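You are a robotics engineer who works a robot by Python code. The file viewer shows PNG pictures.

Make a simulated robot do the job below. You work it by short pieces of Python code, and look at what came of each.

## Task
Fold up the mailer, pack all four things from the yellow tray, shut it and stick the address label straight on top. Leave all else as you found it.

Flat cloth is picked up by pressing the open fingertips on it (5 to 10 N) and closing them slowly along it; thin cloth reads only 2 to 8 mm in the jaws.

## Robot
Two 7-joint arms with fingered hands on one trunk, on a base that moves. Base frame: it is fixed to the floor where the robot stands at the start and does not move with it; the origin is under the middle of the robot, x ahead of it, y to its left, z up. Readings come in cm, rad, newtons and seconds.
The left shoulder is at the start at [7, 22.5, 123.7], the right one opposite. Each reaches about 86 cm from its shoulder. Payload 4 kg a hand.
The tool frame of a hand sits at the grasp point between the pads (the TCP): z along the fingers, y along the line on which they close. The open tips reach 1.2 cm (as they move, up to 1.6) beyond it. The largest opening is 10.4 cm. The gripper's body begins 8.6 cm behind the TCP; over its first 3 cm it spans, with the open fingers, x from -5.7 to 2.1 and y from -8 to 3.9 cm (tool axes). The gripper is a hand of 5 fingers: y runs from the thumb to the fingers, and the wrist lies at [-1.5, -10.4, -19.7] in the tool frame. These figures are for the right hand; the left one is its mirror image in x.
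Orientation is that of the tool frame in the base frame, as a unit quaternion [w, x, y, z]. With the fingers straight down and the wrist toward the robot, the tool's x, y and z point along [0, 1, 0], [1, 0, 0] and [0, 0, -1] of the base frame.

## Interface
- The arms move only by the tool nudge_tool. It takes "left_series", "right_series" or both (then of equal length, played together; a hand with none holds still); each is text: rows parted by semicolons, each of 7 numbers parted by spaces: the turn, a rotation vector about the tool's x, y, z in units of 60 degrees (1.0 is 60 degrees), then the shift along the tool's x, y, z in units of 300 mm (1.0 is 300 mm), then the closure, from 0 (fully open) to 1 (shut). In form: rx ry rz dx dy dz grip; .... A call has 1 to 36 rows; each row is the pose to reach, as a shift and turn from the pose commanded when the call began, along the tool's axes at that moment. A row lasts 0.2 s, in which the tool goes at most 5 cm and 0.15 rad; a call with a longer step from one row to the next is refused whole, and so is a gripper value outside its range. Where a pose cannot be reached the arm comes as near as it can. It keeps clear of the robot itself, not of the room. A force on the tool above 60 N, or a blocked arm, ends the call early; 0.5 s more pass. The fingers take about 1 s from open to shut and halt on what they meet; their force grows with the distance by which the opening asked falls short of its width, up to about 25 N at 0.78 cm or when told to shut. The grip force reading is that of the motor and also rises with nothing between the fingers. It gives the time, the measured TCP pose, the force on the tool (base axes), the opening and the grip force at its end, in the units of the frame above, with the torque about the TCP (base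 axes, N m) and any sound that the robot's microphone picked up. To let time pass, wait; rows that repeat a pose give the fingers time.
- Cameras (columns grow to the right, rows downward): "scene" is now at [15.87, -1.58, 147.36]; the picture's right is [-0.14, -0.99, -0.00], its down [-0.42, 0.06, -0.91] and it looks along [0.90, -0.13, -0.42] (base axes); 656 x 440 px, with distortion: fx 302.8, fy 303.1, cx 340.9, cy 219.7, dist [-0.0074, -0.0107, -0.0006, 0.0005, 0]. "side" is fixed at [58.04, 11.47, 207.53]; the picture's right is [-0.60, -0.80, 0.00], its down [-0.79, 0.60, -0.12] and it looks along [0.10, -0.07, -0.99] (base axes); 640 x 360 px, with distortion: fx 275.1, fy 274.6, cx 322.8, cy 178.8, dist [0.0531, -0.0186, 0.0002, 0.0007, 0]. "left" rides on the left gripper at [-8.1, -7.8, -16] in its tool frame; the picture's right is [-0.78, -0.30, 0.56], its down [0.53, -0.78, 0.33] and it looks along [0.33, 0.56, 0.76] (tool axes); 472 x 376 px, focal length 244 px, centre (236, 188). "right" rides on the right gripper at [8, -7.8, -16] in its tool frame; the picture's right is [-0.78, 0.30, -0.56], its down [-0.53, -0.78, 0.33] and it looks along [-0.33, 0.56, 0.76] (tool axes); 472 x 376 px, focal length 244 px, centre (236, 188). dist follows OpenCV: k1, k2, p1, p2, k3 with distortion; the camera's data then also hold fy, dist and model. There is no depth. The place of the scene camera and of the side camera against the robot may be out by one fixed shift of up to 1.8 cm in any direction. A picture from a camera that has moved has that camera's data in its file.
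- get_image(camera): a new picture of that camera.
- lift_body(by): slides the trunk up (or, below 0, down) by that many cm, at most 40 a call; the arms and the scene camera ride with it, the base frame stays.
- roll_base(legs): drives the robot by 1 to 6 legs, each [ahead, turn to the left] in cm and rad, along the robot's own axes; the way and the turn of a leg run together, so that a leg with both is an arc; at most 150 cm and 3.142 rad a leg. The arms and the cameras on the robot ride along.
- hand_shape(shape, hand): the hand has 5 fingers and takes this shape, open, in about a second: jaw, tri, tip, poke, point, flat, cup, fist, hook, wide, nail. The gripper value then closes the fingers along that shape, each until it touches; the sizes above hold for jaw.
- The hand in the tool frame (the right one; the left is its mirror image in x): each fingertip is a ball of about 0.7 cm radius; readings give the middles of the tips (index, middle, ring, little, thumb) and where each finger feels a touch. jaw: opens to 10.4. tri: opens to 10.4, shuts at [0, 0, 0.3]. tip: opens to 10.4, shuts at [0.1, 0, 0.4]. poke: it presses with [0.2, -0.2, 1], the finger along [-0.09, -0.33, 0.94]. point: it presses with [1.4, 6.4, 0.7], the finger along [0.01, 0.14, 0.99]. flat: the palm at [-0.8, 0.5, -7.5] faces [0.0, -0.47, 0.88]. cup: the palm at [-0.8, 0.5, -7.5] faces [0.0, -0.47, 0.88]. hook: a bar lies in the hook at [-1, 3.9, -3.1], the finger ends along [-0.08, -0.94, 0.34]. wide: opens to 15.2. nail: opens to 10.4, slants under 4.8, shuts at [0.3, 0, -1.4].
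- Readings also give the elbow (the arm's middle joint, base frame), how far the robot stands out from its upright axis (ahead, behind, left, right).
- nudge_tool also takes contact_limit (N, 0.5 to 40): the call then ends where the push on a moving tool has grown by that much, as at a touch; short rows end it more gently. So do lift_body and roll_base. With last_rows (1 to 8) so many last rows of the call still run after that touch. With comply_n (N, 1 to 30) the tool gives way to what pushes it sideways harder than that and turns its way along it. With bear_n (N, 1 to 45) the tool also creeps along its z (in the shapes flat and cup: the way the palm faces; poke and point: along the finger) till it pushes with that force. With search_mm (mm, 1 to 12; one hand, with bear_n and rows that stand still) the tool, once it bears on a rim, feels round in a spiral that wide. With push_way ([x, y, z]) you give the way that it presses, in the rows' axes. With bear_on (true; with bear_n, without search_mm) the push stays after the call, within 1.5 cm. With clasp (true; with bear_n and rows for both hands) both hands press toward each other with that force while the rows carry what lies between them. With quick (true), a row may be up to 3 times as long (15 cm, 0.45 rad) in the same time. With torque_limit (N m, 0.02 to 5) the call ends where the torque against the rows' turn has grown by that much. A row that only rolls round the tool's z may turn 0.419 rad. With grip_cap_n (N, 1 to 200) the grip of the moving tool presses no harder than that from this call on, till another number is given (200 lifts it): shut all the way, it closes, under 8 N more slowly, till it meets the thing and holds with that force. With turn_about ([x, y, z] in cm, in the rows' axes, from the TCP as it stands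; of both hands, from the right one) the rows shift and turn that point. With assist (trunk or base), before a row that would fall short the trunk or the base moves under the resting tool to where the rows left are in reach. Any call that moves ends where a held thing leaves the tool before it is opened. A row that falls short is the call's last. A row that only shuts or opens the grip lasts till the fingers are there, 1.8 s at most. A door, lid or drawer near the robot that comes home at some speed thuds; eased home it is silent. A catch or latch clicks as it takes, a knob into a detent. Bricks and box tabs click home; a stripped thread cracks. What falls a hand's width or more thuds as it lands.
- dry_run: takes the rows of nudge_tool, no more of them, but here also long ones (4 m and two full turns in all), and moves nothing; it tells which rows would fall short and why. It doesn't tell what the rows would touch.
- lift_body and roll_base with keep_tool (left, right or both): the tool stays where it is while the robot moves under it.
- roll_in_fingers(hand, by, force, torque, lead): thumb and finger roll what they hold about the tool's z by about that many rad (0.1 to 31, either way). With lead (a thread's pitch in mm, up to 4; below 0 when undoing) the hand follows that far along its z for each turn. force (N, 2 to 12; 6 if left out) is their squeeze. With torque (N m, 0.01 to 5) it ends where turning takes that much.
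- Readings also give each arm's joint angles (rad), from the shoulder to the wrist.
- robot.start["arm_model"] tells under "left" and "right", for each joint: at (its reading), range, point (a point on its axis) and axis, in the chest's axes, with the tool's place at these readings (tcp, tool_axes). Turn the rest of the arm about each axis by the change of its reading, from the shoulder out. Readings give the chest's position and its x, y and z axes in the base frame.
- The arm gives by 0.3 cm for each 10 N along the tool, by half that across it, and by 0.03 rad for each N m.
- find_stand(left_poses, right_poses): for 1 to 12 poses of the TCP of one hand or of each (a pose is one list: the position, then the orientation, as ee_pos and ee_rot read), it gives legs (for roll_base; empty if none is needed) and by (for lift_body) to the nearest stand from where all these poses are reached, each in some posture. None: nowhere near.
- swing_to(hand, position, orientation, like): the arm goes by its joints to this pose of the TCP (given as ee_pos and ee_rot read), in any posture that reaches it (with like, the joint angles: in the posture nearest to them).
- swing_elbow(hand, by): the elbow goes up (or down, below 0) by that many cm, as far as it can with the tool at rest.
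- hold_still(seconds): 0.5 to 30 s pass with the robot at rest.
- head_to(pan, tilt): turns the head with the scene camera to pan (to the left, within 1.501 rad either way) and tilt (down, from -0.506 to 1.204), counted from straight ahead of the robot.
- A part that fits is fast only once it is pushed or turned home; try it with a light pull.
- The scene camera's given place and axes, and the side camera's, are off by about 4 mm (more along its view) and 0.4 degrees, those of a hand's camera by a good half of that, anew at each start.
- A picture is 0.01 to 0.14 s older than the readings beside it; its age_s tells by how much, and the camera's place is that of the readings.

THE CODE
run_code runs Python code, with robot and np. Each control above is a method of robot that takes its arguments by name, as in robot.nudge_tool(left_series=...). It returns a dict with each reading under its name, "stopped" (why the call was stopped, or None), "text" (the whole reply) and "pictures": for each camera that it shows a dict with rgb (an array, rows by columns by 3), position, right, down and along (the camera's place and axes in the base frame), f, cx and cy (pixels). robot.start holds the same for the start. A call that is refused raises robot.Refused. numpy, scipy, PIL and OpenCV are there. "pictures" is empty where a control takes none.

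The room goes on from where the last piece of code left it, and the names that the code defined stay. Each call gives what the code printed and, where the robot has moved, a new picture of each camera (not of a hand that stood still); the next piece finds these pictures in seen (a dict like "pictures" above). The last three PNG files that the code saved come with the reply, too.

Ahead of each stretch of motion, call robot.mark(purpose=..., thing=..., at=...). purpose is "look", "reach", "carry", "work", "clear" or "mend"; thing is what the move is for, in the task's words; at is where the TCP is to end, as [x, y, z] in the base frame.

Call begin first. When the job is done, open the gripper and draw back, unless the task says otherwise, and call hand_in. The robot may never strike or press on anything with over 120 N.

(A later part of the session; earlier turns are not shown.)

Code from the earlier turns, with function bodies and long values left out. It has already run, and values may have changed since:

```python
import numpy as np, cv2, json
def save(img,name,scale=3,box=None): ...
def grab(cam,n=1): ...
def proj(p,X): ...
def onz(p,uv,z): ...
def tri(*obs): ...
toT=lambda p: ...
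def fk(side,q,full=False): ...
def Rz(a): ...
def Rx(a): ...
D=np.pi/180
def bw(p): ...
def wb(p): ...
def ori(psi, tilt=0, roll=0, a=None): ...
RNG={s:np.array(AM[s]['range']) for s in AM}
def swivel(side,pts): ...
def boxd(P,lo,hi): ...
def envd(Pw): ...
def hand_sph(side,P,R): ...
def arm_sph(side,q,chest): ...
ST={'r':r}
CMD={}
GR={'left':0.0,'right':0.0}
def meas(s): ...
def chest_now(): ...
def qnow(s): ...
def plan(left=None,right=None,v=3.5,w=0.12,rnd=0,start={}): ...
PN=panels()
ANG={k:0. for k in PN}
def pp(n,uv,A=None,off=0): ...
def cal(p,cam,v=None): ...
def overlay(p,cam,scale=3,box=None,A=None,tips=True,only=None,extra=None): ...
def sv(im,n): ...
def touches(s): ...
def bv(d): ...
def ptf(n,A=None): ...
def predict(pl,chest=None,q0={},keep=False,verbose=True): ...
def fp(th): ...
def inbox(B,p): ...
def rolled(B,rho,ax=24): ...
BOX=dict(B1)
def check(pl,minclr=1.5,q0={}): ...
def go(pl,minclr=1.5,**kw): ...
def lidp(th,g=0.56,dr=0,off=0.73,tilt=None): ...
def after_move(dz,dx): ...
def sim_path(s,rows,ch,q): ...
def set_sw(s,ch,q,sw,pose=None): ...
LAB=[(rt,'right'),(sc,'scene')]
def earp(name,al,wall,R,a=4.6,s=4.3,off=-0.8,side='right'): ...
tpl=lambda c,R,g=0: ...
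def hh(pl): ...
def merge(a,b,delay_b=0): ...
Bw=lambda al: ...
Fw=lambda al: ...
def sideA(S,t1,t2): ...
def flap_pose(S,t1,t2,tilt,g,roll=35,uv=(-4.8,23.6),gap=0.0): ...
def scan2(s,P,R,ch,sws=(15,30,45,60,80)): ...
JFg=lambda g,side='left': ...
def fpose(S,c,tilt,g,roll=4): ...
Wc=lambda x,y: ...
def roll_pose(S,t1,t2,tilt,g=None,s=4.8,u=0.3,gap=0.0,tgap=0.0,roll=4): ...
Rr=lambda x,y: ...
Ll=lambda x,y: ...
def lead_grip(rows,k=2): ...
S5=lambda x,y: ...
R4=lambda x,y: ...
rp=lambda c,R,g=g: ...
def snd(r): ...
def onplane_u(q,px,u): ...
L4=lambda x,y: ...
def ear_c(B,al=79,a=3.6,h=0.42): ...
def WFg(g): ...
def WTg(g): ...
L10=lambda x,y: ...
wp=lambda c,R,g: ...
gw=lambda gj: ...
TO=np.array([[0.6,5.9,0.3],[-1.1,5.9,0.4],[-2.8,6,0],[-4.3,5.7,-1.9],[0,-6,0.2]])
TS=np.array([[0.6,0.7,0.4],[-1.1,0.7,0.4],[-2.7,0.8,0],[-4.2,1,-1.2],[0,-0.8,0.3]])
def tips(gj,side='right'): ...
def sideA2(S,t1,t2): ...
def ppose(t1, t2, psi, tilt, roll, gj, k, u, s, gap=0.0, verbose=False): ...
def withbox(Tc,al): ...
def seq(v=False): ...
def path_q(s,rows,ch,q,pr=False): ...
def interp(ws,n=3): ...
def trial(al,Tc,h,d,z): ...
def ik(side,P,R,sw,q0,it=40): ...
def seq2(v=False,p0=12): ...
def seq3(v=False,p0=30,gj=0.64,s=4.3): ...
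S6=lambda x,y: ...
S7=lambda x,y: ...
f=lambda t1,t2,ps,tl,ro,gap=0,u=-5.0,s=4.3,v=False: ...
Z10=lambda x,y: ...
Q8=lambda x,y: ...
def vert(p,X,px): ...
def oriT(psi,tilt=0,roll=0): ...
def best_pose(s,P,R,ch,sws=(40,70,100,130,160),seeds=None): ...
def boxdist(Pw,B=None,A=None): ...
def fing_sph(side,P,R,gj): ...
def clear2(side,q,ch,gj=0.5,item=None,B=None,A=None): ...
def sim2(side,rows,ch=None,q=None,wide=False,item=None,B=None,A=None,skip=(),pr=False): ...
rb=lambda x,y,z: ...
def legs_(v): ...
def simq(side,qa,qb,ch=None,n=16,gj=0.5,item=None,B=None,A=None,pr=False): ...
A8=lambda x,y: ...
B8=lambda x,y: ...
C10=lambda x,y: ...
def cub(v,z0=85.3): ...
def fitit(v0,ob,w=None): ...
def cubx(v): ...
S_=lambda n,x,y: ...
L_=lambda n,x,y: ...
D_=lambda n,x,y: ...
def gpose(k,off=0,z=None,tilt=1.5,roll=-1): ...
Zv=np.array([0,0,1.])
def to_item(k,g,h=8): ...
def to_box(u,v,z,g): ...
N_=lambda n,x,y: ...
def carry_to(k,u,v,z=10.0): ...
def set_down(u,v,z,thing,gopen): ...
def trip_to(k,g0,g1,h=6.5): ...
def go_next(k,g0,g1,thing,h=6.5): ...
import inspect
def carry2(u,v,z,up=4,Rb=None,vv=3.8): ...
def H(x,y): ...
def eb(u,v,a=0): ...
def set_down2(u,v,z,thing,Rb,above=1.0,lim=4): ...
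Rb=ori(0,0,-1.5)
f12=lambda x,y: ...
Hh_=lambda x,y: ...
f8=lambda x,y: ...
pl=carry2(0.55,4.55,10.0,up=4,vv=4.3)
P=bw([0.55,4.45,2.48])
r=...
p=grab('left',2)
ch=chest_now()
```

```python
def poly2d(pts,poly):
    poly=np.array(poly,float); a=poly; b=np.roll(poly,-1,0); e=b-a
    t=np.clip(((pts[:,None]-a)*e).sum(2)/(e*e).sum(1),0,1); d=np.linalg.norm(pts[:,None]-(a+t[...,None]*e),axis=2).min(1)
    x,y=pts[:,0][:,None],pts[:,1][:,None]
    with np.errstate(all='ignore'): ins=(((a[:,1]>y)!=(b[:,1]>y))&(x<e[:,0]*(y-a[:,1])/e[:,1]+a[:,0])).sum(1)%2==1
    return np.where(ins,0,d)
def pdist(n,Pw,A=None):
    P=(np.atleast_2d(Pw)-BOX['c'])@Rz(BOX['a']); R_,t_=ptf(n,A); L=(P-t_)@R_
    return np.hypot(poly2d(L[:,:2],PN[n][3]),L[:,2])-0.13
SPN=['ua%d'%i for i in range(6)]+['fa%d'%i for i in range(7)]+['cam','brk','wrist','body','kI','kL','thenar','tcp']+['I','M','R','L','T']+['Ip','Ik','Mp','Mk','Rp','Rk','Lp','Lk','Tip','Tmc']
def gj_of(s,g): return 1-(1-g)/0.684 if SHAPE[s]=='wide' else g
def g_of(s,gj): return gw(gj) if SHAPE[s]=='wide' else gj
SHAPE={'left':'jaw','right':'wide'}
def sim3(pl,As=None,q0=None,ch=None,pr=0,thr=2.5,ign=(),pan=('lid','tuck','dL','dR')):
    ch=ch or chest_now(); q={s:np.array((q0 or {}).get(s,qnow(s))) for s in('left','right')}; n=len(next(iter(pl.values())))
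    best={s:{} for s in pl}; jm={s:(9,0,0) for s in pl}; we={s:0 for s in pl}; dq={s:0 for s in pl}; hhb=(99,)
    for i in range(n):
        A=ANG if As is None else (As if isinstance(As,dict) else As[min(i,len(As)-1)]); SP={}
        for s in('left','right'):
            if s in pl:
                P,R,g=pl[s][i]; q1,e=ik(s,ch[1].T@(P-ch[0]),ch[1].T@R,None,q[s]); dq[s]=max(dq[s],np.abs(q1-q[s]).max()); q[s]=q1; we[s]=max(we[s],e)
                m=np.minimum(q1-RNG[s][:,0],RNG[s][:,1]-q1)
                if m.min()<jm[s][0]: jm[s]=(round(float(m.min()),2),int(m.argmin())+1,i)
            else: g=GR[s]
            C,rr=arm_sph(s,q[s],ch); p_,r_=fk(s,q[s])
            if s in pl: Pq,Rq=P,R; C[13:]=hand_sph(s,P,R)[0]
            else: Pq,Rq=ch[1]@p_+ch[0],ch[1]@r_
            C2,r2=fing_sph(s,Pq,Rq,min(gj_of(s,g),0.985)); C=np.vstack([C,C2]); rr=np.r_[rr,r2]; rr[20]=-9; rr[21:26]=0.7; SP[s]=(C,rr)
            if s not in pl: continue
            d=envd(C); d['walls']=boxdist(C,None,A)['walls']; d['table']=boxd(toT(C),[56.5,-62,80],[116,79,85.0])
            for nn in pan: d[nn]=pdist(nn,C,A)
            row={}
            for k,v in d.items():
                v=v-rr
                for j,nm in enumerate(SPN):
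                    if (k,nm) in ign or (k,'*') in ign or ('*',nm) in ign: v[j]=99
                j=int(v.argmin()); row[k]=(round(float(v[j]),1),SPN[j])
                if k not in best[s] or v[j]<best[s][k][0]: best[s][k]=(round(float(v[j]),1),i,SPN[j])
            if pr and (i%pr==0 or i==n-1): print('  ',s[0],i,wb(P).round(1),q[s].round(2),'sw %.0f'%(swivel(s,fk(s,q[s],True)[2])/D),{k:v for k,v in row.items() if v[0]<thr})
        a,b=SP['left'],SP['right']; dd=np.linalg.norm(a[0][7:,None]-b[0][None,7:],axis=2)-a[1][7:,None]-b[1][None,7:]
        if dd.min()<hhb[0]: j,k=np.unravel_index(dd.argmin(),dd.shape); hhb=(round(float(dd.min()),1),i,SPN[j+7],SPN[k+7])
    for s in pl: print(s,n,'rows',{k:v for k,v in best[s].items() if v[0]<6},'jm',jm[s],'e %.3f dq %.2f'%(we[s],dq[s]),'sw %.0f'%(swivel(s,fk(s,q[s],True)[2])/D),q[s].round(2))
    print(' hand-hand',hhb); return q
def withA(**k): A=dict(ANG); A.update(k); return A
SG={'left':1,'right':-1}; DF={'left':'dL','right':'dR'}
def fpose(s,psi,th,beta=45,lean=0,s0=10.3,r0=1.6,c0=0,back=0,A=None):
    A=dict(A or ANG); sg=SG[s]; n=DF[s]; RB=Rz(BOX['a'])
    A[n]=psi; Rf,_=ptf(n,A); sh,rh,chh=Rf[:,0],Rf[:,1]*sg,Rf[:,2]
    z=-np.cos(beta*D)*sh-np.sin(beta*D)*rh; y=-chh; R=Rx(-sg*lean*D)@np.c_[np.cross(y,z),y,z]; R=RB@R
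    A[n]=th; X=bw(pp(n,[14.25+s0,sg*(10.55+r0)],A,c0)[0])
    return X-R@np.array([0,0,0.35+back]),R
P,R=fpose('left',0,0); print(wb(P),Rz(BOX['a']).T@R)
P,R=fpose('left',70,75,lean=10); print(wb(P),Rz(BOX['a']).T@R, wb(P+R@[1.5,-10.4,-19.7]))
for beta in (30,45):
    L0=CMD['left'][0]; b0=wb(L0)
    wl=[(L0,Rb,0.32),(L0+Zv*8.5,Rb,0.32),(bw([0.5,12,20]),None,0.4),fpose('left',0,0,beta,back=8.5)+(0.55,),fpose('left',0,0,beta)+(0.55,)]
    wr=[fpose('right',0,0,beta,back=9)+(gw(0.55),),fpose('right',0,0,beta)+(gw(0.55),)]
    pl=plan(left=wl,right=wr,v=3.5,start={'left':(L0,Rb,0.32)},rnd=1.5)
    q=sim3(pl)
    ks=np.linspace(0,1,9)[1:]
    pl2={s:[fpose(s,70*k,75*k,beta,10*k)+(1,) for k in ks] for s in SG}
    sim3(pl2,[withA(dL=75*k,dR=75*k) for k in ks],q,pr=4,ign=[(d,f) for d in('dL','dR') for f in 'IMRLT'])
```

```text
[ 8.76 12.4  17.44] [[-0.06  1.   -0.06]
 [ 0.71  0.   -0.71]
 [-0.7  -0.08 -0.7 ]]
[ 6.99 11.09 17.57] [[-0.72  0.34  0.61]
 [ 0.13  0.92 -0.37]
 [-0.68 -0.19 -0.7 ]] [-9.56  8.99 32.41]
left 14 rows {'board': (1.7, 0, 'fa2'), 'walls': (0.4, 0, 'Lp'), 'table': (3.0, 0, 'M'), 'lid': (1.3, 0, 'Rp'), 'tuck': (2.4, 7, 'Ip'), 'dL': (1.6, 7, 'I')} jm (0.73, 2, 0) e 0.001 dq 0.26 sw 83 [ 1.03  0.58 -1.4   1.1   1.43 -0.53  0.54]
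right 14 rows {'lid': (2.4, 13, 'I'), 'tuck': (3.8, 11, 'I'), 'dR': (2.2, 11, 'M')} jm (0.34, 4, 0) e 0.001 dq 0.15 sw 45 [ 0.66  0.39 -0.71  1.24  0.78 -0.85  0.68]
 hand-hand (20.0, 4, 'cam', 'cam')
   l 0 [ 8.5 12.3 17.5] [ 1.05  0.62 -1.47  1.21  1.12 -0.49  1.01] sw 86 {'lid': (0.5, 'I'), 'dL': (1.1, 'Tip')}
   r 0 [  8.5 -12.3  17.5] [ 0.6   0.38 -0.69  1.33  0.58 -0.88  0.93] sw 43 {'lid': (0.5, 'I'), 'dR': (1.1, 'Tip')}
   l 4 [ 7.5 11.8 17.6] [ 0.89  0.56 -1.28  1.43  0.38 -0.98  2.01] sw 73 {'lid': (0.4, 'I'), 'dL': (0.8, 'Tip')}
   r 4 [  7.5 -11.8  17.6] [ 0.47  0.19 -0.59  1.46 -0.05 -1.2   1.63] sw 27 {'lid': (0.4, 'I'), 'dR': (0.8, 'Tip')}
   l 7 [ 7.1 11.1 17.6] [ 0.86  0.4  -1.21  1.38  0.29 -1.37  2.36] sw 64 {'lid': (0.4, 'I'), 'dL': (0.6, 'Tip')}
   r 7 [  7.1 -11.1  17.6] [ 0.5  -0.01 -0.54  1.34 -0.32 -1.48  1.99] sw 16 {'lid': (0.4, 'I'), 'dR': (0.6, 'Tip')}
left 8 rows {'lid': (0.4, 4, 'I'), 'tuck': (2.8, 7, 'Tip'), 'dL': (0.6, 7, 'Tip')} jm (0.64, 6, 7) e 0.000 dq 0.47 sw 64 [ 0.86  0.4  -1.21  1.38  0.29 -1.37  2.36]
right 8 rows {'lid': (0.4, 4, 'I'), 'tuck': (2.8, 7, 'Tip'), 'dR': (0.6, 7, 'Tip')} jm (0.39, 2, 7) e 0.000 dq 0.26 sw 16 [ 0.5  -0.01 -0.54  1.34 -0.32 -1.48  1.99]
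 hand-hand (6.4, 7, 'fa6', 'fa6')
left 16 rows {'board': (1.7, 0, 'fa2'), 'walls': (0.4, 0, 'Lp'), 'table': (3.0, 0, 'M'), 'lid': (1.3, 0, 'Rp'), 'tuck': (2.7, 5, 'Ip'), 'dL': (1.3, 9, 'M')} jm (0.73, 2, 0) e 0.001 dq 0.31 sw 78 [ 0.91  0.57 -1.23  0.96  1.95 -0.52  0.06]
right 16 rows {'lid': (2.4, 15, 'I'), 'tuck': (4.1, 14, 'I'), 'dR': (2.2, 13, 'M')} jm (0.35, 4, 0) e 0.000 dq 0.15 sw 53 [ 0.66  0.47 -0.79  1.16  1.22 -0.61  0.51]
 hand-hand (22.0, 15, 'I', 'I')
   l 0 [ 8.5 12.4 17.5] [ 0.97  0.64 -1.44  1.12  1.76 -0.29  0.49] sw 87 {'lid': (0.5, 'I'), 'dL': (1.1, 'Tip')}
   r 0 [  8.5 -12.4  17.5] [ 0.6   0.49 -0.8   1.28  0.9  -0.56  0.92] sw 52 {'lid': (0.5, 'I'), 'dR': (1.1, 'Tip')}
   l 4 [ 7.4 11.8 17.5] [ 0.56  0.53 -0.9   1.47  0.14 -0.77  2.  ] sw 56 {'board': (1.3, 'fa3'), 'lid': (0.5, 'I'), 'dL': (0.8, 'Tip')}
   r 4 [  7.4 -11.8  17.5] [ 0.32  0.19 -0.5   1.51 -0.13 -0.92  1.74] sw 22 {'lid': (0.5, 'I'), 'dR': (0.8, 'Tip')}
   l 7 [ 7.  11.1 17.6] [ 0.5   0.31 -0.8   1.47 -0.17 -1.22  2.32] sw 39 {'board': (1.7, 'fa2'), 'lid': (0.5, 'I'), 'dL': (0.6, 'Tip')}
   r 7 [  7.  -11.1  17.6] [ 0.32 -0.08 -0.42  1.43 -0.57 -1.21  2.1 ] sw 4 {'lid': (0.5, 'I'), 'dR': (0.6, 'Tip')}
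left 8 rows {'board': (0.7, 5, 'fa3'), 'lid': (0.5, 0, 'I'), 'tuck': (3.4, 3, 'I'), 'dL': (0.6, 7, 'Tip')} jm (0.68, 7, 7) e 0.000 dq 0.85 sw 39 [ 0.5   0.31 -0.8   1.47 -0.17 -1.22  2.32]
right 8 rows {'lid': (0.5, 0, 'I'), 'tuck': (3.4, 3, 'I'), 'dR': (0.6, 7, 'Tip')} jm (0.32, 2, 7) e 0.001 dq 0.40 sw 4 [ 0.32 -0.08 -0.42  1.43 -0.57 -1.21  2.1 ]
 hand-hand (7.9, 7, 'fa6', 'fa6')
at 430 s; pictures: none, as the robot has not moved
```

```python
beta=32
L0=CMD['left'][0]
wl=[(L0+Zv*8.5+bv([-0.4,0,0]),Rb,0.32),(bw([0.0,11,20]),None,0.4),fpose('left',0,0,beta,back=9.5,c0=1.0)+(0.52,),fpose('left',0,0,beta,back=5.0)+(0.55,)]
wr=[fpose('right',0,0,beta,back=10)+(gw(0.55),),fpose('right',0,0,beta,back=5)+(gw(0.55),)]
pl1=plan(left=wl,right=wr,v=3.2,w=0.11,start={'left':(L0,Rb,0.32)},rnd=2)
q=sim3(pl1,pr=3)
pl1b=plan(**{s:[fpose(s,0,0,beta)+(g_of(s,0.6),)] for s in SG},v=1.5,start={s:pl1[s][-1] for s in SG}); q=sim3(pl1b,None,q)
ks=np.linspace(0,1,15)[1:]
pl2={s:[fpose(s,80*k,75*k,beta,14*k)+(1,) for k in ks] for s in SG}
q2=sim3(pl2,[withA(dL=75*k,dR=75*k) for k in ks],q,pr=7,ign=[(d,f) for d in('dL','dR') for f in 'IMRLT'])
def tpose(t,th,r0=4.3,v=-1.5,back=0,A=None,rad=0,roll=0):
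    A=dict(A or ANG); A['tuck']=th; R=ori(0,t,roll); X=pp('tuck',[28.7+r0,v],A)[0]; Rl,_=ptf('lid',A)
    return bw(X-Rl[:,0]*rad)-R@np.array([0,0,0.35+back]),R
def cpose(s,th,lid,gj,psi=-25,beta=35,tl=None,s0=10.3,r0=4.2,out=0,A=None):
    A=dict(A or ANG); sg=SG[s]; n=DF[s]; A[n]=th; A['lid']=lid; Rl,_=ptf('lid',A if tl is None else dict(A,lid=tl))
    sh,vh,chh=Rl[:,0],Rl[:,1]*sg,Rl[:,2]
    y=-chh*np.cos(psi*D)+vh*np.sin(psi*D); o=vh*np.cos(psi*D)+chh*np.sin(psi*D); z=-np.cos(beta*D)*sh-np.sin(beta*D)*o
    R=Rz(BOX['a'])@np.c_[np.cross(y,z),y,z]
    X=bw(pp(n,[14.25+s0,sg*(10.55+r0)],A,-0.83-out)[0]); return X-R@tips(gj,s)[4],R
def inlid(Pw,A):
    R_,t_=ptf('lid',A); L=((np.atleast_2d(Pw)-BOX['c'])@Rz(BOX['a'])-t_)@R_; return np.c_[L[:,0]-14.25,np.abs(L[:,1])-10.55,L[:,2]]
for gj in(0.5,0.55,0.6):
    P,R=cpose('left',105,0,gj); print(gj,inlid(P+tips(gj,'left')@R.T,withA(lid=0)).tolist().__repr__()[:0],inlid(P+tips(gj,'left')@R.T,withA(lid=0)).round(2).tolist())
```

```text
l 0 [0.5 4.6 4. ] [ 0.85  0.33 -1.58  1.18  0.28 -0.81  1.36] sw 78 {'board': (1.6, 'fa2'), 'walls': (0.4, 'Lp'), 'lid': (1.3, 'Rp'), 'dL': (1.8, 'Lp')}
   r 0 [ -5.4 -33.9  27. ] [-0.28  0.88 -0.16  2.17 -0.19 -0.66  1.06] sw 64 {}
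   l 3 [ 0.1  5.6 12.5] [ 0.96  0.47 -1.54  1.49  0.39 -1.    1.32] sw 79 {'lid': (2.4, 'Rp')}
   r 3 [ -1.2 -29.3  26.7] [ 0.1   0.9  -0.41  2.06  0.19 -0.79  0.98] sw 62 {}
   l 6 [ 0.4 11.  19.9] [ 1.07  0.66 -1.5   1.68  0.55 -1.05  1.22] sw 83 {}
   r 6 [  3.2 -24.5  26.4] [ 0.41  0.79 -0.56  1.85  0.55 -0.89  0.86] sw 57 {}
   l 9 [ 5.1 14.8 23.4] [ 1.11  0.77 -1.42  1.48  1.05 -0.72  0.91] sw 85 {}
   r 9 [  7.5 -19.7  26.1] [ 0.64  0.63 -0.63  1.55  0.84 -0.96  0.73] sw 51 {}
   l 12 [ 8.9 15.7 22.9] [ 1.08  0.69 -1.35  1.18  1.54 -0.61  0.48] sw 83 {}
   r 12 [  9.2 -15.6  22.6] [ 0.69  0.49 -0.67  1.34  0.9  -0.93  0.67] sw 48 {}
   l 13 [ 9.1 15.  21.7] [ 1.07  0.66 -1.36  1.15  1.53 -0.59  0.47] sw 83 {}
   r 13 [  9.1 -15.   21.7] [ 0.68  0.48 -0.68  1.32  0.88 -0.91  0.67] sw 47 {}
left 14 rows {'board': (1.6, 0, 'fa2'), 'walls': (0.4, 0, 'Lp'), 'table': (2.8, 0, 'M'), 'lid': (1.3, 0, 'Rp'), 'tuck': (2.3, 7, 'Ip'), 'dL': (1.8, 0, 'Lp')} jm (0.73, 2, 0) e 0.001 dq 0.24 sw 83 [ 1.07  0.66 -1.36  1.15  1.53 -0.59  0.47]
right 14 rows {'lid': (4.0, 13, 'I'), 'tuck': (4.4, 13, 'I'), 'dR': (2.7, 13, 'M')} jm (0.34, 4, 0) e 0.000 dq 0.14 sw 47 [ 0.68  0.48 -0.68  1.32  0.88 -0.91  0.67]
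 hand-hand (20.4, 4, 'cam', 'cam')
left 4 rows {'lid': (2.2, 3, 'I'), 'tuck': (3.7, 1, 'I'), 'dL': (1.9, 3, 'M')} jm (0.99, 2, 3) e 0.001 dq 0.02 sw 83 [ 1.02  0.58 -1.38  1.08  1.5  -0.52  0.48]
right 4 rows {'lid': (2.2, 3, 'I'), 'tuck': (3.7, 1, 'I'), 'dR': (2.0, 3, 'M')} jm (0.8, 2, 3) e 0.001 dq 0.03 sw 45 [ 0.65  0.4  -0.71  1.23  0.83 -0.82  0.66]
 hand-hand (21.9, 3, 'I', 'I')
   l 0 [ 8.6 12.3 17.5] [ 1.03  0.61 -1.44  1.16  1.3  -0.46  0.79] sw 86 {'lid': (0.5, 'I'), 'dL': (1.1, 'Tip')}
   r 0 [  8.6 -12.3  17.5] [ 0.62  0.4  -0.7   1.29  0.69 -0.83  0.83] sw 44 {'lid': (0.5, 'I'), 'dR': (1.1, 'Tip')}
   l 7 [ 7.5 11.9 17.6] [ 0.83  0.56 -1.22  1.44  0.35 -0.96  2.04] sw 70 {'lid': (0.6, 'I'), 'dL': (0.9, 'Tip')}
   r 7 [  7.5 -11.9  17.6] [ 0.44  0.17 -0.55  1.47 -0.07 -1.17  1.66] sw 24 {'lid': (0.6, 'I'), 'dR': (0.9, 'Tip')}
   l 13 [ 7.  11.1 17.6] [ 0.82  0.34 -1.12  1.34  0.26 -1.45  2.47] sw 58 {'lid': (0.6, 'I'), 'dL': (0.6, 'Tip')}
   r 13 [  7.  -11.1  17.6] [ 0.5  -0.09 -0.47  1.3  -0.39 -1.52  2.12] sw 10 {'lid': (0.6, 'I'), 'dR': (0.6, 'Tip')}
left 14 rows {'board': (5.6, 10, 'fa2'), 'lid': (0.5, 0, 'I'), 'tuck': (2.5, 13, 'Tip'), 'dL': (0.6, 13, 'Tip')} jm (0.53, 7, 13) e 0.000 dq 0.32 sw 58 [ 0.82  0.34 -1.12  1.34  0.26 -1.45  2.47]
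right 14 rows {'lid': (0.5, 0, 'I'), 'tuck': (2.5, 13, 'Tip'), 'dR': (0.6, 13, 'Tip')} jm (0.32, 2, 13) e 0.000 dq 0.17 sw 10 [ 0.5  -0.09 -0.47  1.3  -0.39 -1.52  2.12]
 hand-hand (4.4, 13, 'fa6', 'fa6')
0.5  [[10.56, -3.61, -1.57], [9.55, -2.38, -2.15], [8.93, -0.99, -2.9], [9.34, 0.95, -3.75], [10.3, -0.29, 4.27]]
0.55  [[10.56, -3.39, -1.1], [9.55, -2.16, -1.67], [8.93, -0.77, -2.43], [9.32, 1.14, -3.3], [10.3, -0.29, 4.27]]
0.6  [[10.56, -3.17, -0.63], [9.55, -1.93, -1.2], [8.94, -0.55, -1.96], [9.29, 1.33, -2.84], [10.3, -0.29, 4.27]]
at 430 s; pictures: none, as the robot has not moved
```

```python
A1=withA(dL=35,dR=35)
st={s:pl2[s][-1][:2]+(g_of(s,0.6),) for s in SG}
wl=[fpose('left',50,45,beta,8,back=6)+(0.6,),cpose('left',35,0,0.45,out=2.5)+(0.45,)]
wl=[fpose('left',45,40,beta,8,back=7.5)+(0.5,)]
wr=[fpose('right',45,40,beta,8,back=7.5)+(gw(0.55),),(bw([3.5,-10,31.5]),ori(10,10,8),gw(0.6)),tpose(10,0,back=4.5)+(gw(0.65),),tpose(10,0)+(gw(0.65),)]
pl3=plan(left=wl,right=wr,start=st,rnd=1.5); q3=sim3(pl3,A1,q2,pr=4)
key=[(10,0),(28,4),(45,12),(58,35),(67,62),(72,90)]
pl4=plan(right=[tpose(t,th)+(1,) for t,th in key],start={'right':pl3['right'][-1]})
ths=np.linspace(0,90,len(pl4['right']))
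q4=sim3(pl4,withA(dL=35,dR=35,tuck=90),q3,pr=4,pan=('lid','dL','dR'))
A2=withA(dL=35,dR=35,tuck=45)
pl5={s:[cpose(s,35,0,0.3,psi=-20)+(g_of(s,0.3),),cpose(s,70,0,0.5,psi=-20)+(g_of(s,0.5),),cpose(s,105,0,0.58,psi=-20)+(g_of(s,0.58),)]+[cpose(s,105,l,0.58,psi=-20,tl=0.75*l)+(g_of(s,0.58),) for l in(15,30,45,54)] for s in SG}
As=[withA(dL=a,dR=a,tuck=45,lid=l) for a,l in[(35,0),(70,0),(105,0),(105,15),(105,30),(105,45),(105,54)]]
q5=sim3(pl5,As,q4,pr=1,ign=[(d,'T') for d in('dL','dR')])
```

```text
l 0 [ 7.  11.2 17.8] [ 0.82  0.35 -1.12  1.36  0.26 -1.45  2.46] sw 58 {'lid': (1.4, 'T'), 'dL': (-0.6, 'M')}
   r 0 [  6.9 -11.5  18.1] [ 0.49 -0.06 -0.48  1.35 -0.37 -1.51  2.07] sw 11 {'lid': (1.7, 'T'), 'dR': (-0.4, 'M')}
   l 4 [ 6.6 12.1 19. ] [ 0.82  0.44 -1.13  1.45  0.28 -1.39  2.37] sw 61 {'lid': (2.3, 'T'), 'dL': (-0.7, 'R')}
   r 4 [  5.6 -14.8  22.6] [ 0.41  0.19 -0.47  1.68 -0.08 -1.38  1.66] sw 22 {}
   l 8 [ 6.3 13.1 20.3] [ 0.82  0.53 -1.13  1.54  0.31 -1.31  2.27] sw 64 {'dL': (0.4, 'R')}
   r 8 [  4.7 -13.8  26.2] [ 0.47  0.33 -0.56  1.78  0.12 -1.33  1.31] sw 32 {}
   l 12 [ 5.9 14.1 21.6] [ 0.83  0.61 -1.14  1.6   0.36 -1.21  2.16] sw 67 {'dL': (1.6, 'M')}
   r 12 [  3.9 -11.4  29.6] [ 0.61  0.41 -0.69  1.82  0.28 -1.31  0.97] sw 40 {}
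   l 16 [ 5.5 15.1 22.9] [ 0.84  0.69 -1.14  1.65  0.42 -1.12  2.05] sw 70 {}
   r 16 [ 6.6 -4.7 30.8] [ 0.81  0.22 -0.85  1.61  0.17 -1.39  0.87] sw 41 {}
   l 19 [ 5.3 15.6 23.7] [ 0.85  0.74 -1.14  1.67  0.46 -1.05  1.97] sw 72 {}
   r 19 [ 9.4 -1.5 26. ] [ 0.83  0.07 -0.93  1.32  0.03 -1.3   0.95] sw 41 {'tuck': (1.4, 'L')}
left 20 rows {'board': (5.7, 0, 'ua5'), 'lid': (1.4, 0, 'T'), 'tuck': (2.7, 0, 'Tip'), 'dL': (-0.7, 4, 'R')} jm (0.55, 7, 0) e 0.000 dq 0.03 sw 72 [ 0.85  0.74 -1.14  1.67  0.46 -1.05  1.97]
right 20 rows {'lid': (1.7, 0, 'T'), 'tuck': (1.2, 18, 'I'), 'dR': (-0.7, 1, 'R')} jm (0.34, 2, 0) e 0.001 dq 0.17 sw 41 [ 0.83  0.07 -0.93  1.32  0.03 -1.3   0.95]
 hand-hand (2.2, 18, 'cam', 'cam')
   r 0 [ 9.4 -1.5 26. ] [ 0.83  0.07 -0.93  1.32  0.03 -1.3   0.95] sw 41 {}
   r 4 [ 8.9 -1.5 25.9] [ 0.7   0.14 -1.05  1.45 -0.39 -1.16  1.22] sw 43 {}
   r 8 [ 6.8 -1.5 25.3] [ 0.57  0.16 -1.2   1.37 -1.1  -1.12  1.71] sw 44 {}
   r 11 [ 4.5 -1.5 21.8] [ 0.53  0.09 -1.33  1.06 -1.49 -1.29  2.11] sw 48 {}
right 12 rows {'lid': (3.0, 6, 'T')} jm (0.48, 2, 1) e 0.001 dq 0.18 sw 48 [ 0.53  0.09 -1.33  1.06 -1.49 -1.29  2.11]
 hand-hand (2.6, 0, 'cam', 'cam')
   l 0 [11.2 13.1 17.2] [ 1.09  0.23 -1.16  0.25  2.08 -0.99 -0.61] sw 70 {'dL': (0.7, 'Tip')}
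   r 0 [ 11.2 -13.1  17.2] [ 1.41  0.26 -2.56  0.7   0.5   0.59  2.27] sw 146 {'dR': (0.7, 'Tip')}
   l 1 [ 8.3 11.7 17.4] [ 1.02  0.43 -1.23  0.69  2.01 -0.84 -0.37] sw 75 {'lid': (1.6, 'I'), 'dL': (1.1, 'Tip')}
   r 1 [  8.3 -11.7  17.4] [ 1.47  0.33 -2.51  0.95  0.52  0.43  2.18] sw 141 {'lid': (1.6, 'I'), 'dR': (1.1, 'Tip')}
   l 2 [ 7.3  9.4 17.5] [ 1.01  0.45 -1.27  0.82  1.97 -0.77 -0.26] sw 76 {'lid': (0.2, 'I'), 'tuck': (1.9, 'Ip'), 'dL': (1.3, 'Tip')}
   r 2 [ 7.3 -9.4 17.5] [ 1.48  0.32 -2.48  1.02  0.53  0.36  2.17] sw 139 {'lid': (0.2, 'I'), 'tuck': (1.9, 'Ip'), 'dR': (1.3, 'Tip')}
   l 3 [ 4.6  9.4 16.8] [ 0.89  0.61 -1.25  1.13  1.91 -0.52 -0.3 ] sw 78 {'lid': (0.2, 'I'), 'tuck': (2.2, 'Ip'), 'dL': (1.2, 'Tip')}
   r 3 [ 4.6 -9.4 16.8] [ 1.31  0.55 -2.07  1.27  0.49  0.06  1.72] sw 114 {'lid': (0.2, 'I'), 'tuck': (2.2, 'Ip'), 'dR': (1.2, 'Tip')}
   l 4 [ 2.2  9.4 15.4] [ 0.71  0.67 -1.16  1.28  1.92 -0.33 -0.51] sw 75 {'lid': (0.2, 'I'), 'tuck': (2.2, 'kI'), 'dL': (1.2, 'R')}
   r 4 [ 2.2 -9.4 15.4] [ 0.91  0.67 -1.56  1.41  0.24 -0.09  1.44] sw 89 {'lid': (0.2, 'I'), 'tuck': (2.2, 'kI'), 'dR': (1.2, 'R')}
   l 5 [ 0.3  9.4 13.5] [ 0.44  0.62 -0.86  1.32  2.03 -0.3  -0.97] sw 62 {'board': (-1.4, 'fa2'), 'lid': (0.2, 'I'), 'tuck': (2.3, 'kI'), 'dL': (1.0, 'R')}
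   r 5 [ 0.3 -9.4 13.5] [ 0.53  0.63 -1.12  1.43 -0.08 -0.06  1.29] sw 69 {'lid': (0.2, 'I'), 'tuck': (2.3, 'kI'), 'dR': (1.0, 'R')}
   l 6 [-0.5  9.4 12.2] [ 0.28  0.51 -0.63  1.29  2.1  -0.38 -1.3 ] sw 51 {'board': (-4.4, 'fa3'), 'lid': (0.1, 'I'), 'tuck': (2.4, 'kI'), 'dL': (0.9, 'R')}
   r 6 [-0.5 -9.4 12.2] [ 0.34  0.54 -0.9   1.4  -0.24  0.03  1.18] sw 57 {'lid': (0.1, 'I'), 'tuck': (2.4, 'kI'), 'dR': (0.9, 'R')}
left 7 rows {'board': (-4.4, 6, 'fa3'), 'walls': (2.6, 6, 'T'), 'lid': (0.1, 6, 'I'), 'tuck': (1.9, 2, 'Ip'), 'dL': (0.7, 0, 'Tip')} jm (0.21, 4, 0) e 0.054 dq 2.59 sw 51 [ 0.28  0.51 -0.63  1.29  2.1  -0.38 -1.3 ]
right 7 rows {'walls': (2.6, 6, 'T'), 'lid': (0.1, 6, 'I'), 'tuck': (1.9, 2, 'Ip'), 'dR': (0.7, 0, 'Tip')} jm (0.01, 3, 0) e 0.001 dq 1.99 sw 57 [ 0.34  0.54 -0.9   1.4  -0.24  0.03  1.18]
 hand-hand (14.1, 6, 'I', 'I')
at 430 s; pictures: none, as the robot has not moved
```

```python
def csolve(s,th,lid,tl,dI=-0.8,**k):
    f=lambda gj:(lambda P,R:inlid(P+tips(gj,s)[0]@R.T,withA(lid=lid))[0,2]-dI)(*cpose(s,th,lid,gj,tl=tl,**k))
    a,b=f(0.3),f(0.7); gj=0.3+0.4*a/(a-b); return cpose(s,th,lid,gj,tl=tl,**k)+(g_of(s,gj),)
import io,contextlib
def stage_corner(tl0,tl1,beta_,psi_,pr=0):
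    kw=dict(psi=psi_,beta=beta_)
    pre={s:cpose(s,35,0,0.4,tl=tl0,out=1.2,**kw)+(g_of(s,0.4),) for s in SG}
    hi={s:(pre[s][0]+bv([-1,SG[s]*3.5,5]),pre[s][1],pre[s][2]) for s in SG}
    pl3=plan(left=[fpose('left',45,40,beta,8,back=7.5)+(0.5,),hi['left']],right=wr,start=st,rnd=1.5)
    with contextlib.redirect_stdout(io.StringIO()):
        q=sim3(pl3,A1,q2); q=sim3(pl4,withA(dL=35,dR=35,tuck=90),q,pan=('lid','dL','dR'))
    pa=plan(left=[pre['left']],right=[tpose(60,60,back=4)+(gw(0.6),),(bw([3,-10,30]),None,None),hi['right'],pre['right']],start={'left':hi['left'],'right':pl4['right'][-1]},rnd=1.5)
    q=sim3(pa,A2,q)
    seq=[(a,0) for a in np.linspace(35,105,6)]+[(105,l) for l in np.linspace(0,54,10)[1:]]
    pb={s:[(csolve(s,a,l,tl0+(tl1-tl0)*l/54,dI=-0.8-(105-a)*0.05,**kw)) for a,l in seq] for s in SG}
    q=sim3(pb,[withA(dL=a,dR=a,tuck=45,lid=l) for a,l in seq],q,pr=pr,ign=[(d,'T') for d in('dL','dR')]+[('lid','I')])
    print([ (round(gj_of('left',r_[2]),2),inlid(r_[0]+tips(r_[2],'left')[0]@r_[1].T,withA(lid=l))[0,:2].round(1).tolist()) for r_,(a,l) in list(zip(pb['left'],seq))[::3]+[(pb['left'][-1],seq[-1])]])
    return q,pb
for tl0,tl1,b_,p_ in[(15,25,35,-20),(20,25,25,-20),(15,30,25,-12)]:
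    print('---',tl0,tl1,b_,p_); q6,pb=stage_corner(tl0,tl1,b_,p_)
```

```text
--- 15 25 35 -20
left 18 rows {'lid': (3.8, 17, 'T'), 'tuck': (5.5, 10, 'I'), 'dL': (1.1, 17, 'T')} jm (0.63, 4, 17) e 0.000 dq 0.02 sw 70 [ 0.97  0.44 -1.12  0.66  2.12 -0.73 -0.7 ]
right 18 rows {'lid': (3.8, 17, 'T'), 'tuck': (0.5, 1, 'M'), 'dR': (1.1, 17, 'T')} jm (0.06, 3, 15) e 0.000 dq 0.54 sw 140 [ 1.45  0.38 -2.48  0.96  0.98  0.4   1.54]
 hand-hand (17.4, 0, 'I', 'I')
left 15 rows {'board': (0.5, 14, 'fa2'), 'walls': (2.6, 14, 'T'), 'lid': (-0.1, 14, 'M'), 'tuck': (0.9, 5, 'Ip'), 'dL': (0.2, 0, 'Tip')} jm (0.76, 4, 0) e 0.001 dq 0.14 sw 71 [ 0.57  0.64 -1.05  1.25  2.04 -0.3  -0.77]
right 15 rows {'walls': (2.6, 14, 'T'), 'lid': (-0.1, 14, 'M'), 'tuck': (0.9, 5, 'Ip'), 'dR': (0.2, 0, 'Tip')} jm (0.14, 3, 0) e 0.000 dq 0.17 sw 76 [ 0.64  0.63 -1.28  1.37  0.59 -0.08  0.82]
 hand-hand (13.8, 14, 'I', 'I')
[(np.float64(0.48), [12.2, 1.0]), (np.float64(0.47), [12.2, -1.2]), (np.float64(0.59), [11.5, -2.8]), (np.float64(0.61), [10.2, -2.7]), (np.float64(0.58), [8.8, -2.8]), (np.float64(0.55), [7.8, -2.9])]
--- 20 25 25 -20
left 16 rows {'lid': (3.8, 15, 'T'), 'tuck': (5.3, 11, 'I'), 'dL': (0.9, 15, 'Tip')} jm (0.85, 5, 14) e 0.000 dq 0.01 sw 83 [ 1.02  0.57 -1.37  0.98  2.01 -0.39 -0.52]
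right 16 rows {'lid': (3.8, 15, 'T'), 'tuck': (0.6, 1, 'M'), 'dR': (0.9, 15, 'Tip')} jm (0.53, 2, 0) e 0.001 dq 0.38 sw 110 [ 1.29  0.56 -1.96  1.17  1.   -0.03  0.96]
 hand-hand (17.2, 0, 'I', 'I')
left 15 rows {'board': (3.1, 14, 'fa5'), 'walls': (2.6, 14, 'T'), 'lid': (0.1, 14, 'M'), 'tuck': (0.7, 6, 'Ip'), 'dL': (-0.2, 0, 'Tip')} jm (0.19, 3, 12) e 0.001 dq 0.38 sw 130 [ 1.32  0.56 -2.37  1.39  2.02  0.45 -0.04]
right 15 rows {'walls': (2.6, 14, 'T'), 'lid': (0.1, 14, 'M'), 'tuck': (0.7, 6, 'Ip'), 'dR': (-0.2, 0, 'Tip')} jm (0.77, 3, 0) e 0.001 dq 0.16 sw 69 [ 0.59  0.6  -1.2   1.47  0.12 -0.32  1.13]
 hand-hand (13.7, 14, 'I', 'I')
[(np.float64(0.46), [12.7, 0.9]), (np.float64(0.45), [12.7, -1.3]), (np.float64(0.58), [11.8, -2.8]), (np.float64(0.61), [10.3, -2.8]), (np.float64(0.58), [8.8, -2.8]), (np.float64(0.54), [7.7, -3.0])]
--- 15 30 25 -12
left 16 rows {'lid': (3.8, 15, 'T'), 'tuck': (5.6, 15, 'Tip'), 'dL': (0.9, 15, 'Tip')} jm (0.96, 4, 15) e 0.000 dq 0.01 sw 86 [ 1.05  0.58 -1.43  1.    1.81 -0.36 -0.14]
right 16 rows {'lid': (3.8, 15, 'T'), 'tuck': (0.6, 1, 'M'), 'dR': (0.9, 15, 'Tip')} jm (0.53, 2, 0) e 0.001 dq 0.38 sw 94 [ 1.12  0.59 -1.64  1.18  1.04 -0.25  0.84]
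 hand-hand (17.3, 1, 'cam', 'Ik')
left 15 rows {'board': (-3.2, 14, 'fa3'), 'walls': (2.6, 14, 'T'), 'lid': (-0.0, 14, 'M'), 'tuck': (0.7, 5, 'Ip'), 'dL': (-0.3, 0, 'Tip')} jm (0.88, 3, 3) e 0.000 dq 0.19 sw 66 [ 0.43  0.65 -0.98  1.44  0.21 -0.14  0.91]
right 15 rows {'walls': (2.6, 14, 'T'), 'lid': (-0.0, 14, 'M'), 'tuck': (0.7, 5, 'Ip'), 'dR': (-0.3, 0, 'Tip')} jm (0.95, 2, 14) e 0.001 dq 0.16 sw 56 [ 0.38  0.55 -0.98  1.51 -0.28 -0.35  1.35]
 hand-hand (15.6, 14, 'I', 'I')
[(np.float64(0.51), [12.1, 2.0]), (np.float64(0.51), [12.1, -0.2]), (np.float64(0.62), [11.4, -2.0]), (np.float64(0.63), [10.3, -2.0]), (np.float64(0.62), [9.1, -2.0]), (np.float64(0.59), [8.2, -2.0])]
at 430 s; pictures: none, as the robot has not moved
```

```python
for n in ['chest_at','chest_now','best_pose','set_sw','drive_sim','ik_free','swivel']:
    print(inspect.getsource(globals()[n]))
print(type(LAB), len(LAB), [ (k if not isinstance(k,dict) else list(k.keys())) for k in LAB][:5])
ps=grab('scene',4); pd=grab('side',4)
save(ps['rgb'],'a.png',16,(355,115,420,170)); save(pd['rgb'],'b.png',16,(270,52,330,112))
print({k:v for k,v in ST['r'].items() if 'base' in k or 'chest' in k or 'stands' in k})
```

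```text
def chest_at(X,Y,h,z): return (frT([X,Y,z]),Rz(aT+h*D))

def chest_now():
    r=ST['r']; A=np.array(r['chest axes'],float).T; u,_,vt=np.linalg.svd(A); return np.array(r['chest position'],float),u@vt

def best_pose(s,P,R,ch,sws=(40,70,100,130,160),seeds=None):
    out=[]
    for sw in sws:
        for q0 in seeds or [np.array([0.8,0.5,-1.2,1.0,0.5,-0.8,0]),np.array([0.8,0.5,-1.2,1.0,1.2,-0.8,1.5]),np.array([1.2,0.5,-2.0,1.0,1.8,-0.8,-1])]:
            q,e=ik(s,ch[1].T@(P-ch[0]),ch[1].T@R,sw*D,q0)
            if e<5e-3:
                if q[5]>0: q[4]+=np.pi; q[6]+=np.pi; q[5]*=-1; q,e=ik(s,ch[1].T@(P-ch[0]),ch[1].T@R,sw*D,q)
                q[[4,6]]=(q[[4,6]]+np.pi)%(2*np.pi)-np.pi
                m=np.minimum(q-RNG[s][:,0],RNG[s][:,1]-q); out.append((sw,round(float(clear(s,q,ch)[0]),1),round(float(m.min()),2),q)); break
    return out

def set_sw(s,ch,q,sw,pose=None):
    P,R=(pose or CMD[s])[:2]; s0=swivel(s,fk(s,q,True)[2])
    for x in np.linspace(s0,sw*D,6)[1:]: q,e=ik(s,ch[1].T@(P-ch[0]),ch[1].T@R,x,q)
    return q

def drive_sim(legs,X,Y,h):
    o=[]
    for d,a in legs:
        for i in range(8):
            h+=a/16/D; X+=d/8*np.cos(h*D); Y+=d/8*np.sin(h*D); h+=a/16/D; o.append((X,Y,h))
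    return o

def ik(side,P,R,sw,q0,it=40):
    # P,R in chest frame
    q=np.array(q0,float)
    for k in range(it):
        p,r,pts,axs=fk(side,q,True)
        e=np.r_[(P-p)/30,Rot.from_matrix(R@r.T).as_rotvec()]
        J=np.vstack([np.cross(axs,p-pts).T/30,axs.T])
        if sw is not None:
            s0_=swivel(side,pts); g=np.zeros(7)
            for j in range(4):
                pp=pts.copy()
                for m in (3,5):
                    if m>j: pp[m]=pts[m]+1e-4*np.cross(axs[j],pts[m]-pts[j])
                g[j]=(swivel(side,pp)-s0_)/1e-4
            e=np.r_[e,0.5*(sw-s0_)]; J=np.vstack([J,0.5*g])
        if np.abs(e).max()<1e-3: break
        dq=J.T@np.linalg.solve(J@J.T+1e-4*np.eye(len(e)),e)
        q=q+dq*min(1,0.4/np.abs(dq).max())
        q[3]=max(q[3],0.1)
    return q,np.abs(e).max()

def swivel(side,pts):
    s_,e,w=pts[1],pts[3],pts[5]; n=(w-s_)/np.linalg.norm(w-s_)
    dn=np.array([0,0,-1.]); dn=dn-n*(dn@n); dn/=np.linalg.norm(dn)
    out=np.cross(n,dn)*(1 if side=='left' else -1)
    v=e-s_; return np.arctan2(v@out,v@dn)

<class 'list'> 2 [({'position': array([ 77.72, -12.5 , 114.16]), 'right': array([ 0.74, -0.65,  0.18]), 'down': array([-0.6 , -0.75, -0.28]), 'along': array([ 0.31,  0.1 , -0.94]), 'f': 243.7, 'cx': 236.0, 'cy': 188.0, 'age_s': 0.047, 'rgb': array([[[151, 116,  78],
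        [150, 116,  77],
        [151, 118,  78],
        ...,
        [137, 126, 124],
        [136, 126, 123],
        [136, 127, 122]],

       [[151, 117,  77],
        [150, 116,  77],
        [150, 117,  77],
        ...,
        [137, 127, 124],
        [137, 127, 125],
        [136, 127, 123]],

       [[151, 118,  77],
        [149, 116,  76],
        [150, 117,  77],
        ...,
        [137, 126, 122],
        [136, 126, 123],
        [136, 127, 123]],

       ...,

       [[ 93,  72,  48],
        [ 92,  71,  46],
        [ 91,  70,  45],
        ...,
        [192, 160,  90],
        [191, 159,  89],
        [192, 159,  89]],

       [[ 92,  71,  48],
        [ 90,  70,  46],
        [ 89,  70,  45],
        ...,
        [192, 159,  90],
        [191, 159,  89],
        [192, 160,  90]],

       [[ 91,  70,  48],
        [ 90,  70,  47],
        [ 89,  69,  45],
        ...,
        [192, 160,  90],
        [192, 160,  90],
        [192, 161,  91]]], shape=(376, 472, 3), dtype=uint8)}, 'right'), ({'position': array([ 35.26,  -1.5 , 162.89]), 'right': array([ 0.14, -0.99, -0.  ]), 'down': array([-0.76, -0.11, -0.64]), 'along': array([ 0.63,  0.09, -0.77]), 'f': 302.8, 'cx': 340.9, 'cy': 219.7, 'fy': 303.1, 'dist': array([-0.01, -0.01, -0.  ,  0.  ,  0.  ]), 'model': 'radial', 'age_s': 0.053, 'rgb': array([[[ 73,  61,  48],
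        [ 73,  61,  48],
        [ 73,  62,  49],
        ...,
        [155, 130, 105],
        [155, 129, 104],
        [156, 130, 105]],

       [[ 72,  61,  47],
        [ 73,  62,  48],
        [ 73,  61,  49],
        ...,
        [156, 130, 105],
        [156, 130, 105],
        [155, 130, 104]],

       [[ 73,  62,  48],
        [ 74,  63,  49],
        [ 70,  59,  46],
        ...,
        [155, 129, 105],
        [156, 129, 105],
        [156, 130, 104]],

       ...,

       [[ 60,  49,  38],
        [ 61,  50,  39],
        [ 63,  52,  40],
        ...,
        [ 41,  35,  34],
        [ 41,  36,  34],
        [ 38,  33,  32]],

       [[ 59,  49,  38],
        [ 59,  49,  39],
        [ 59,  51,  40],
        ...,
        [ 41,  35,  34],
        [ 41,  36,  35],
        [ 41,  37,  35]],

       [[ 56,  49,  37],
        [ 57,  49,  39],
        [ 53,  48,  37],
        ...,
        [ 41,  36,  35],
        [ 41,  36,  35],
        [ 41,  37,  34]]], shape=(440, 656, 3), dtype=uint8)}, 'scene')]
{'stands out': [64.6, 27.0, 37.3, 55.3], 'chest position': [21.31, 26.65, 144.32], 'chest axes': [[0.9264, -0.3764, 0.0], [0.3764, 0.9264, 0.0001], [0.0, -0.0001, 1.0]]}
at 430 s; pictures: a.png, b.png
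```

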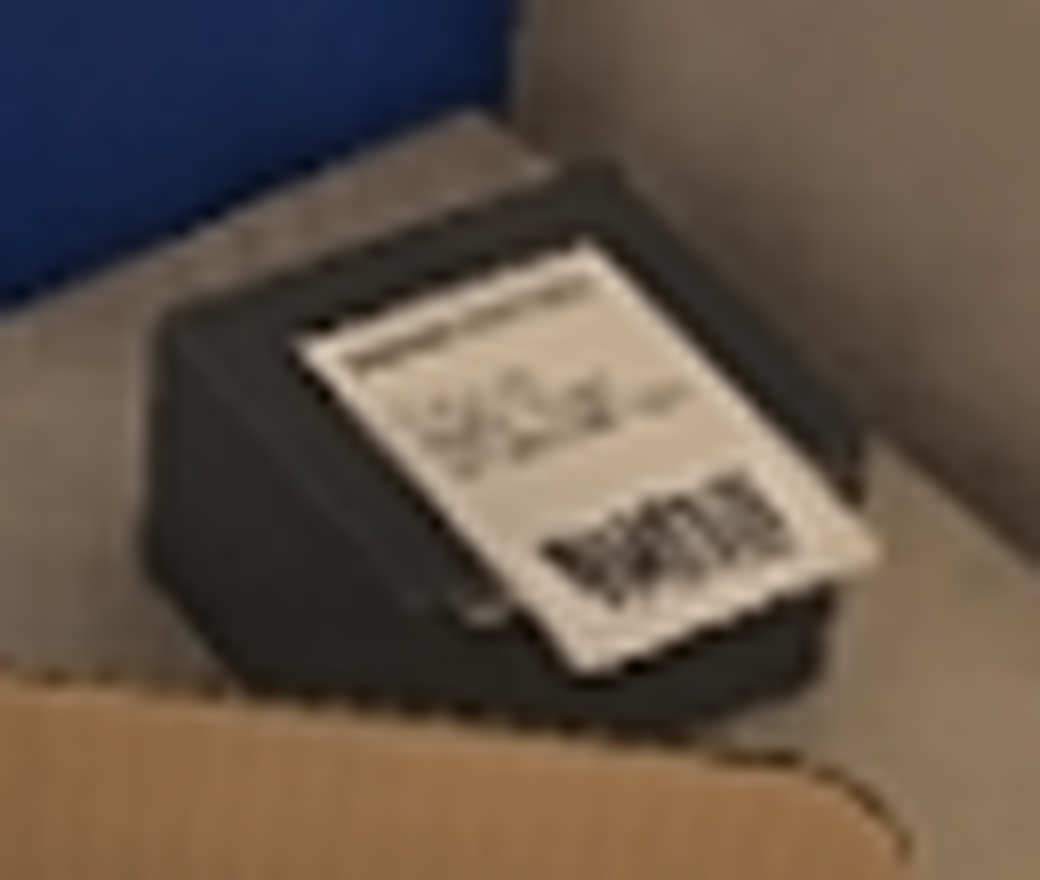

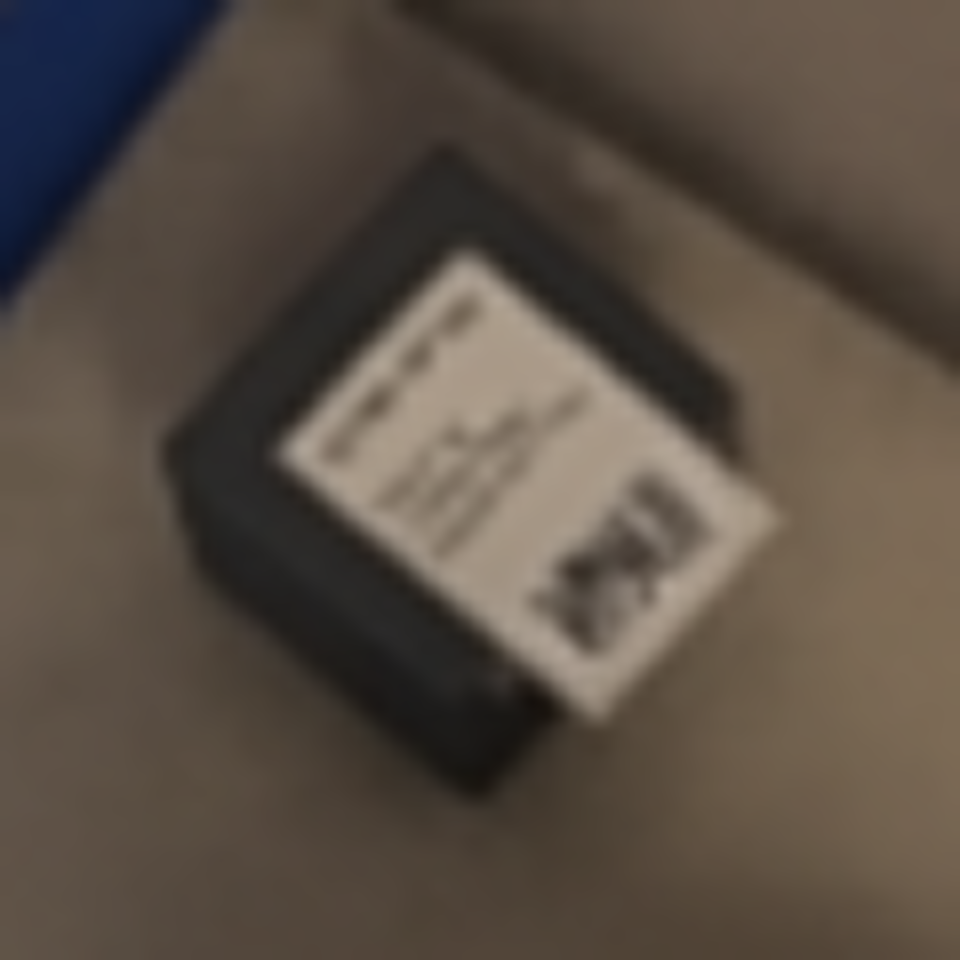

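```python
S16=lambda x,y: np.array([(x+0.5)/16-0.5+355,(y+0.5)/16-0.5+115]); D16=lambda x,y: np.array([(x+0.5)/16-0.5+270,(y+0.5)/16-0.5+52])
qs=cal(ps,'scene'); qd=cal(pd,'side')
cs={'BL':((297,343),(272,458)),'BR':((587,240),(466,246)),'FR':((886,553),(786,520)),'FL':((585,680),(597,722))}
LC={}
for k,(a,b) in cs.items():
    X=tri((qs,S16(*a)),(qd,D16(*b))); LC[k]=X[0] if isinstance(X,tuple) else X; print(k,X if isinstance(X,tuple) else '',toT(LC[k]))
for k,(a,b) in {'hBL':((160,318),(160,450)),'hBR':((600,152),(443,140)),'hFR':((868,425),(742,395)),'hbFL':((None,None),(480,802))}.items():
    if a[0]: X=tri((qs,S16(*a)),(qd,D16(*b))); print(k,toT(X[0] if isinstance(X,tuple) else X))
    else: print(k,toT(onz(qd,D16(*b),85)))
p0=LAB[0][0]; px=proj(cal(p0,'right'),np.array(list(LC.values()))); print(px)
c=px.mean(0).astype(int); bx=(max(c[0]-60,0),max(c[1]-50,0),min(c[0]+60,472),min(c[1]+60,376)); print(bx)
sv(overlay(p0,'right',10,bx,only=[],tips=False,extra=[list(LC.values())]),'a.png')
```

```text
BL (array([113.68,  -9.73,  91.85]), [array([0.2, 0. ]), array([-0.2,  0. ])]) [104.44 -45.93  91.85]
BR (array([115.63, -17.55,  91.45]), [array([0.8, 0.1]), array([-0.6,  0.1])]) [103.76 -53.96  91.45]
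FR (array([103.79, -19.74,  91.9 ]), [array([0.8, 0.1]), array([-0.6,  0.1])]) [ 91.85 -52.21  91.9 ]
FL (array([102.5 , -12.39,  91.32]), [array([0.4, 0. ]), array([-0.3,  0.1])]) [ 93.   -44.83  91.32]
hBL [107.48 -44.58  91.1 ]
hBR [105.99 -56.15  91.49]
hFR [ 94.79 -54.3   92.28]
hbFL [[ 96.22 -43.1   85.  ]]
[[391.58  57.94]
 [438.92  94.56]
 [408.58 154.21]
 [354.4  117.06]]
(np.int64(338), np.int64(55), np.int64(458), np.int64(165))
at 430 s; pictures: a.png
```

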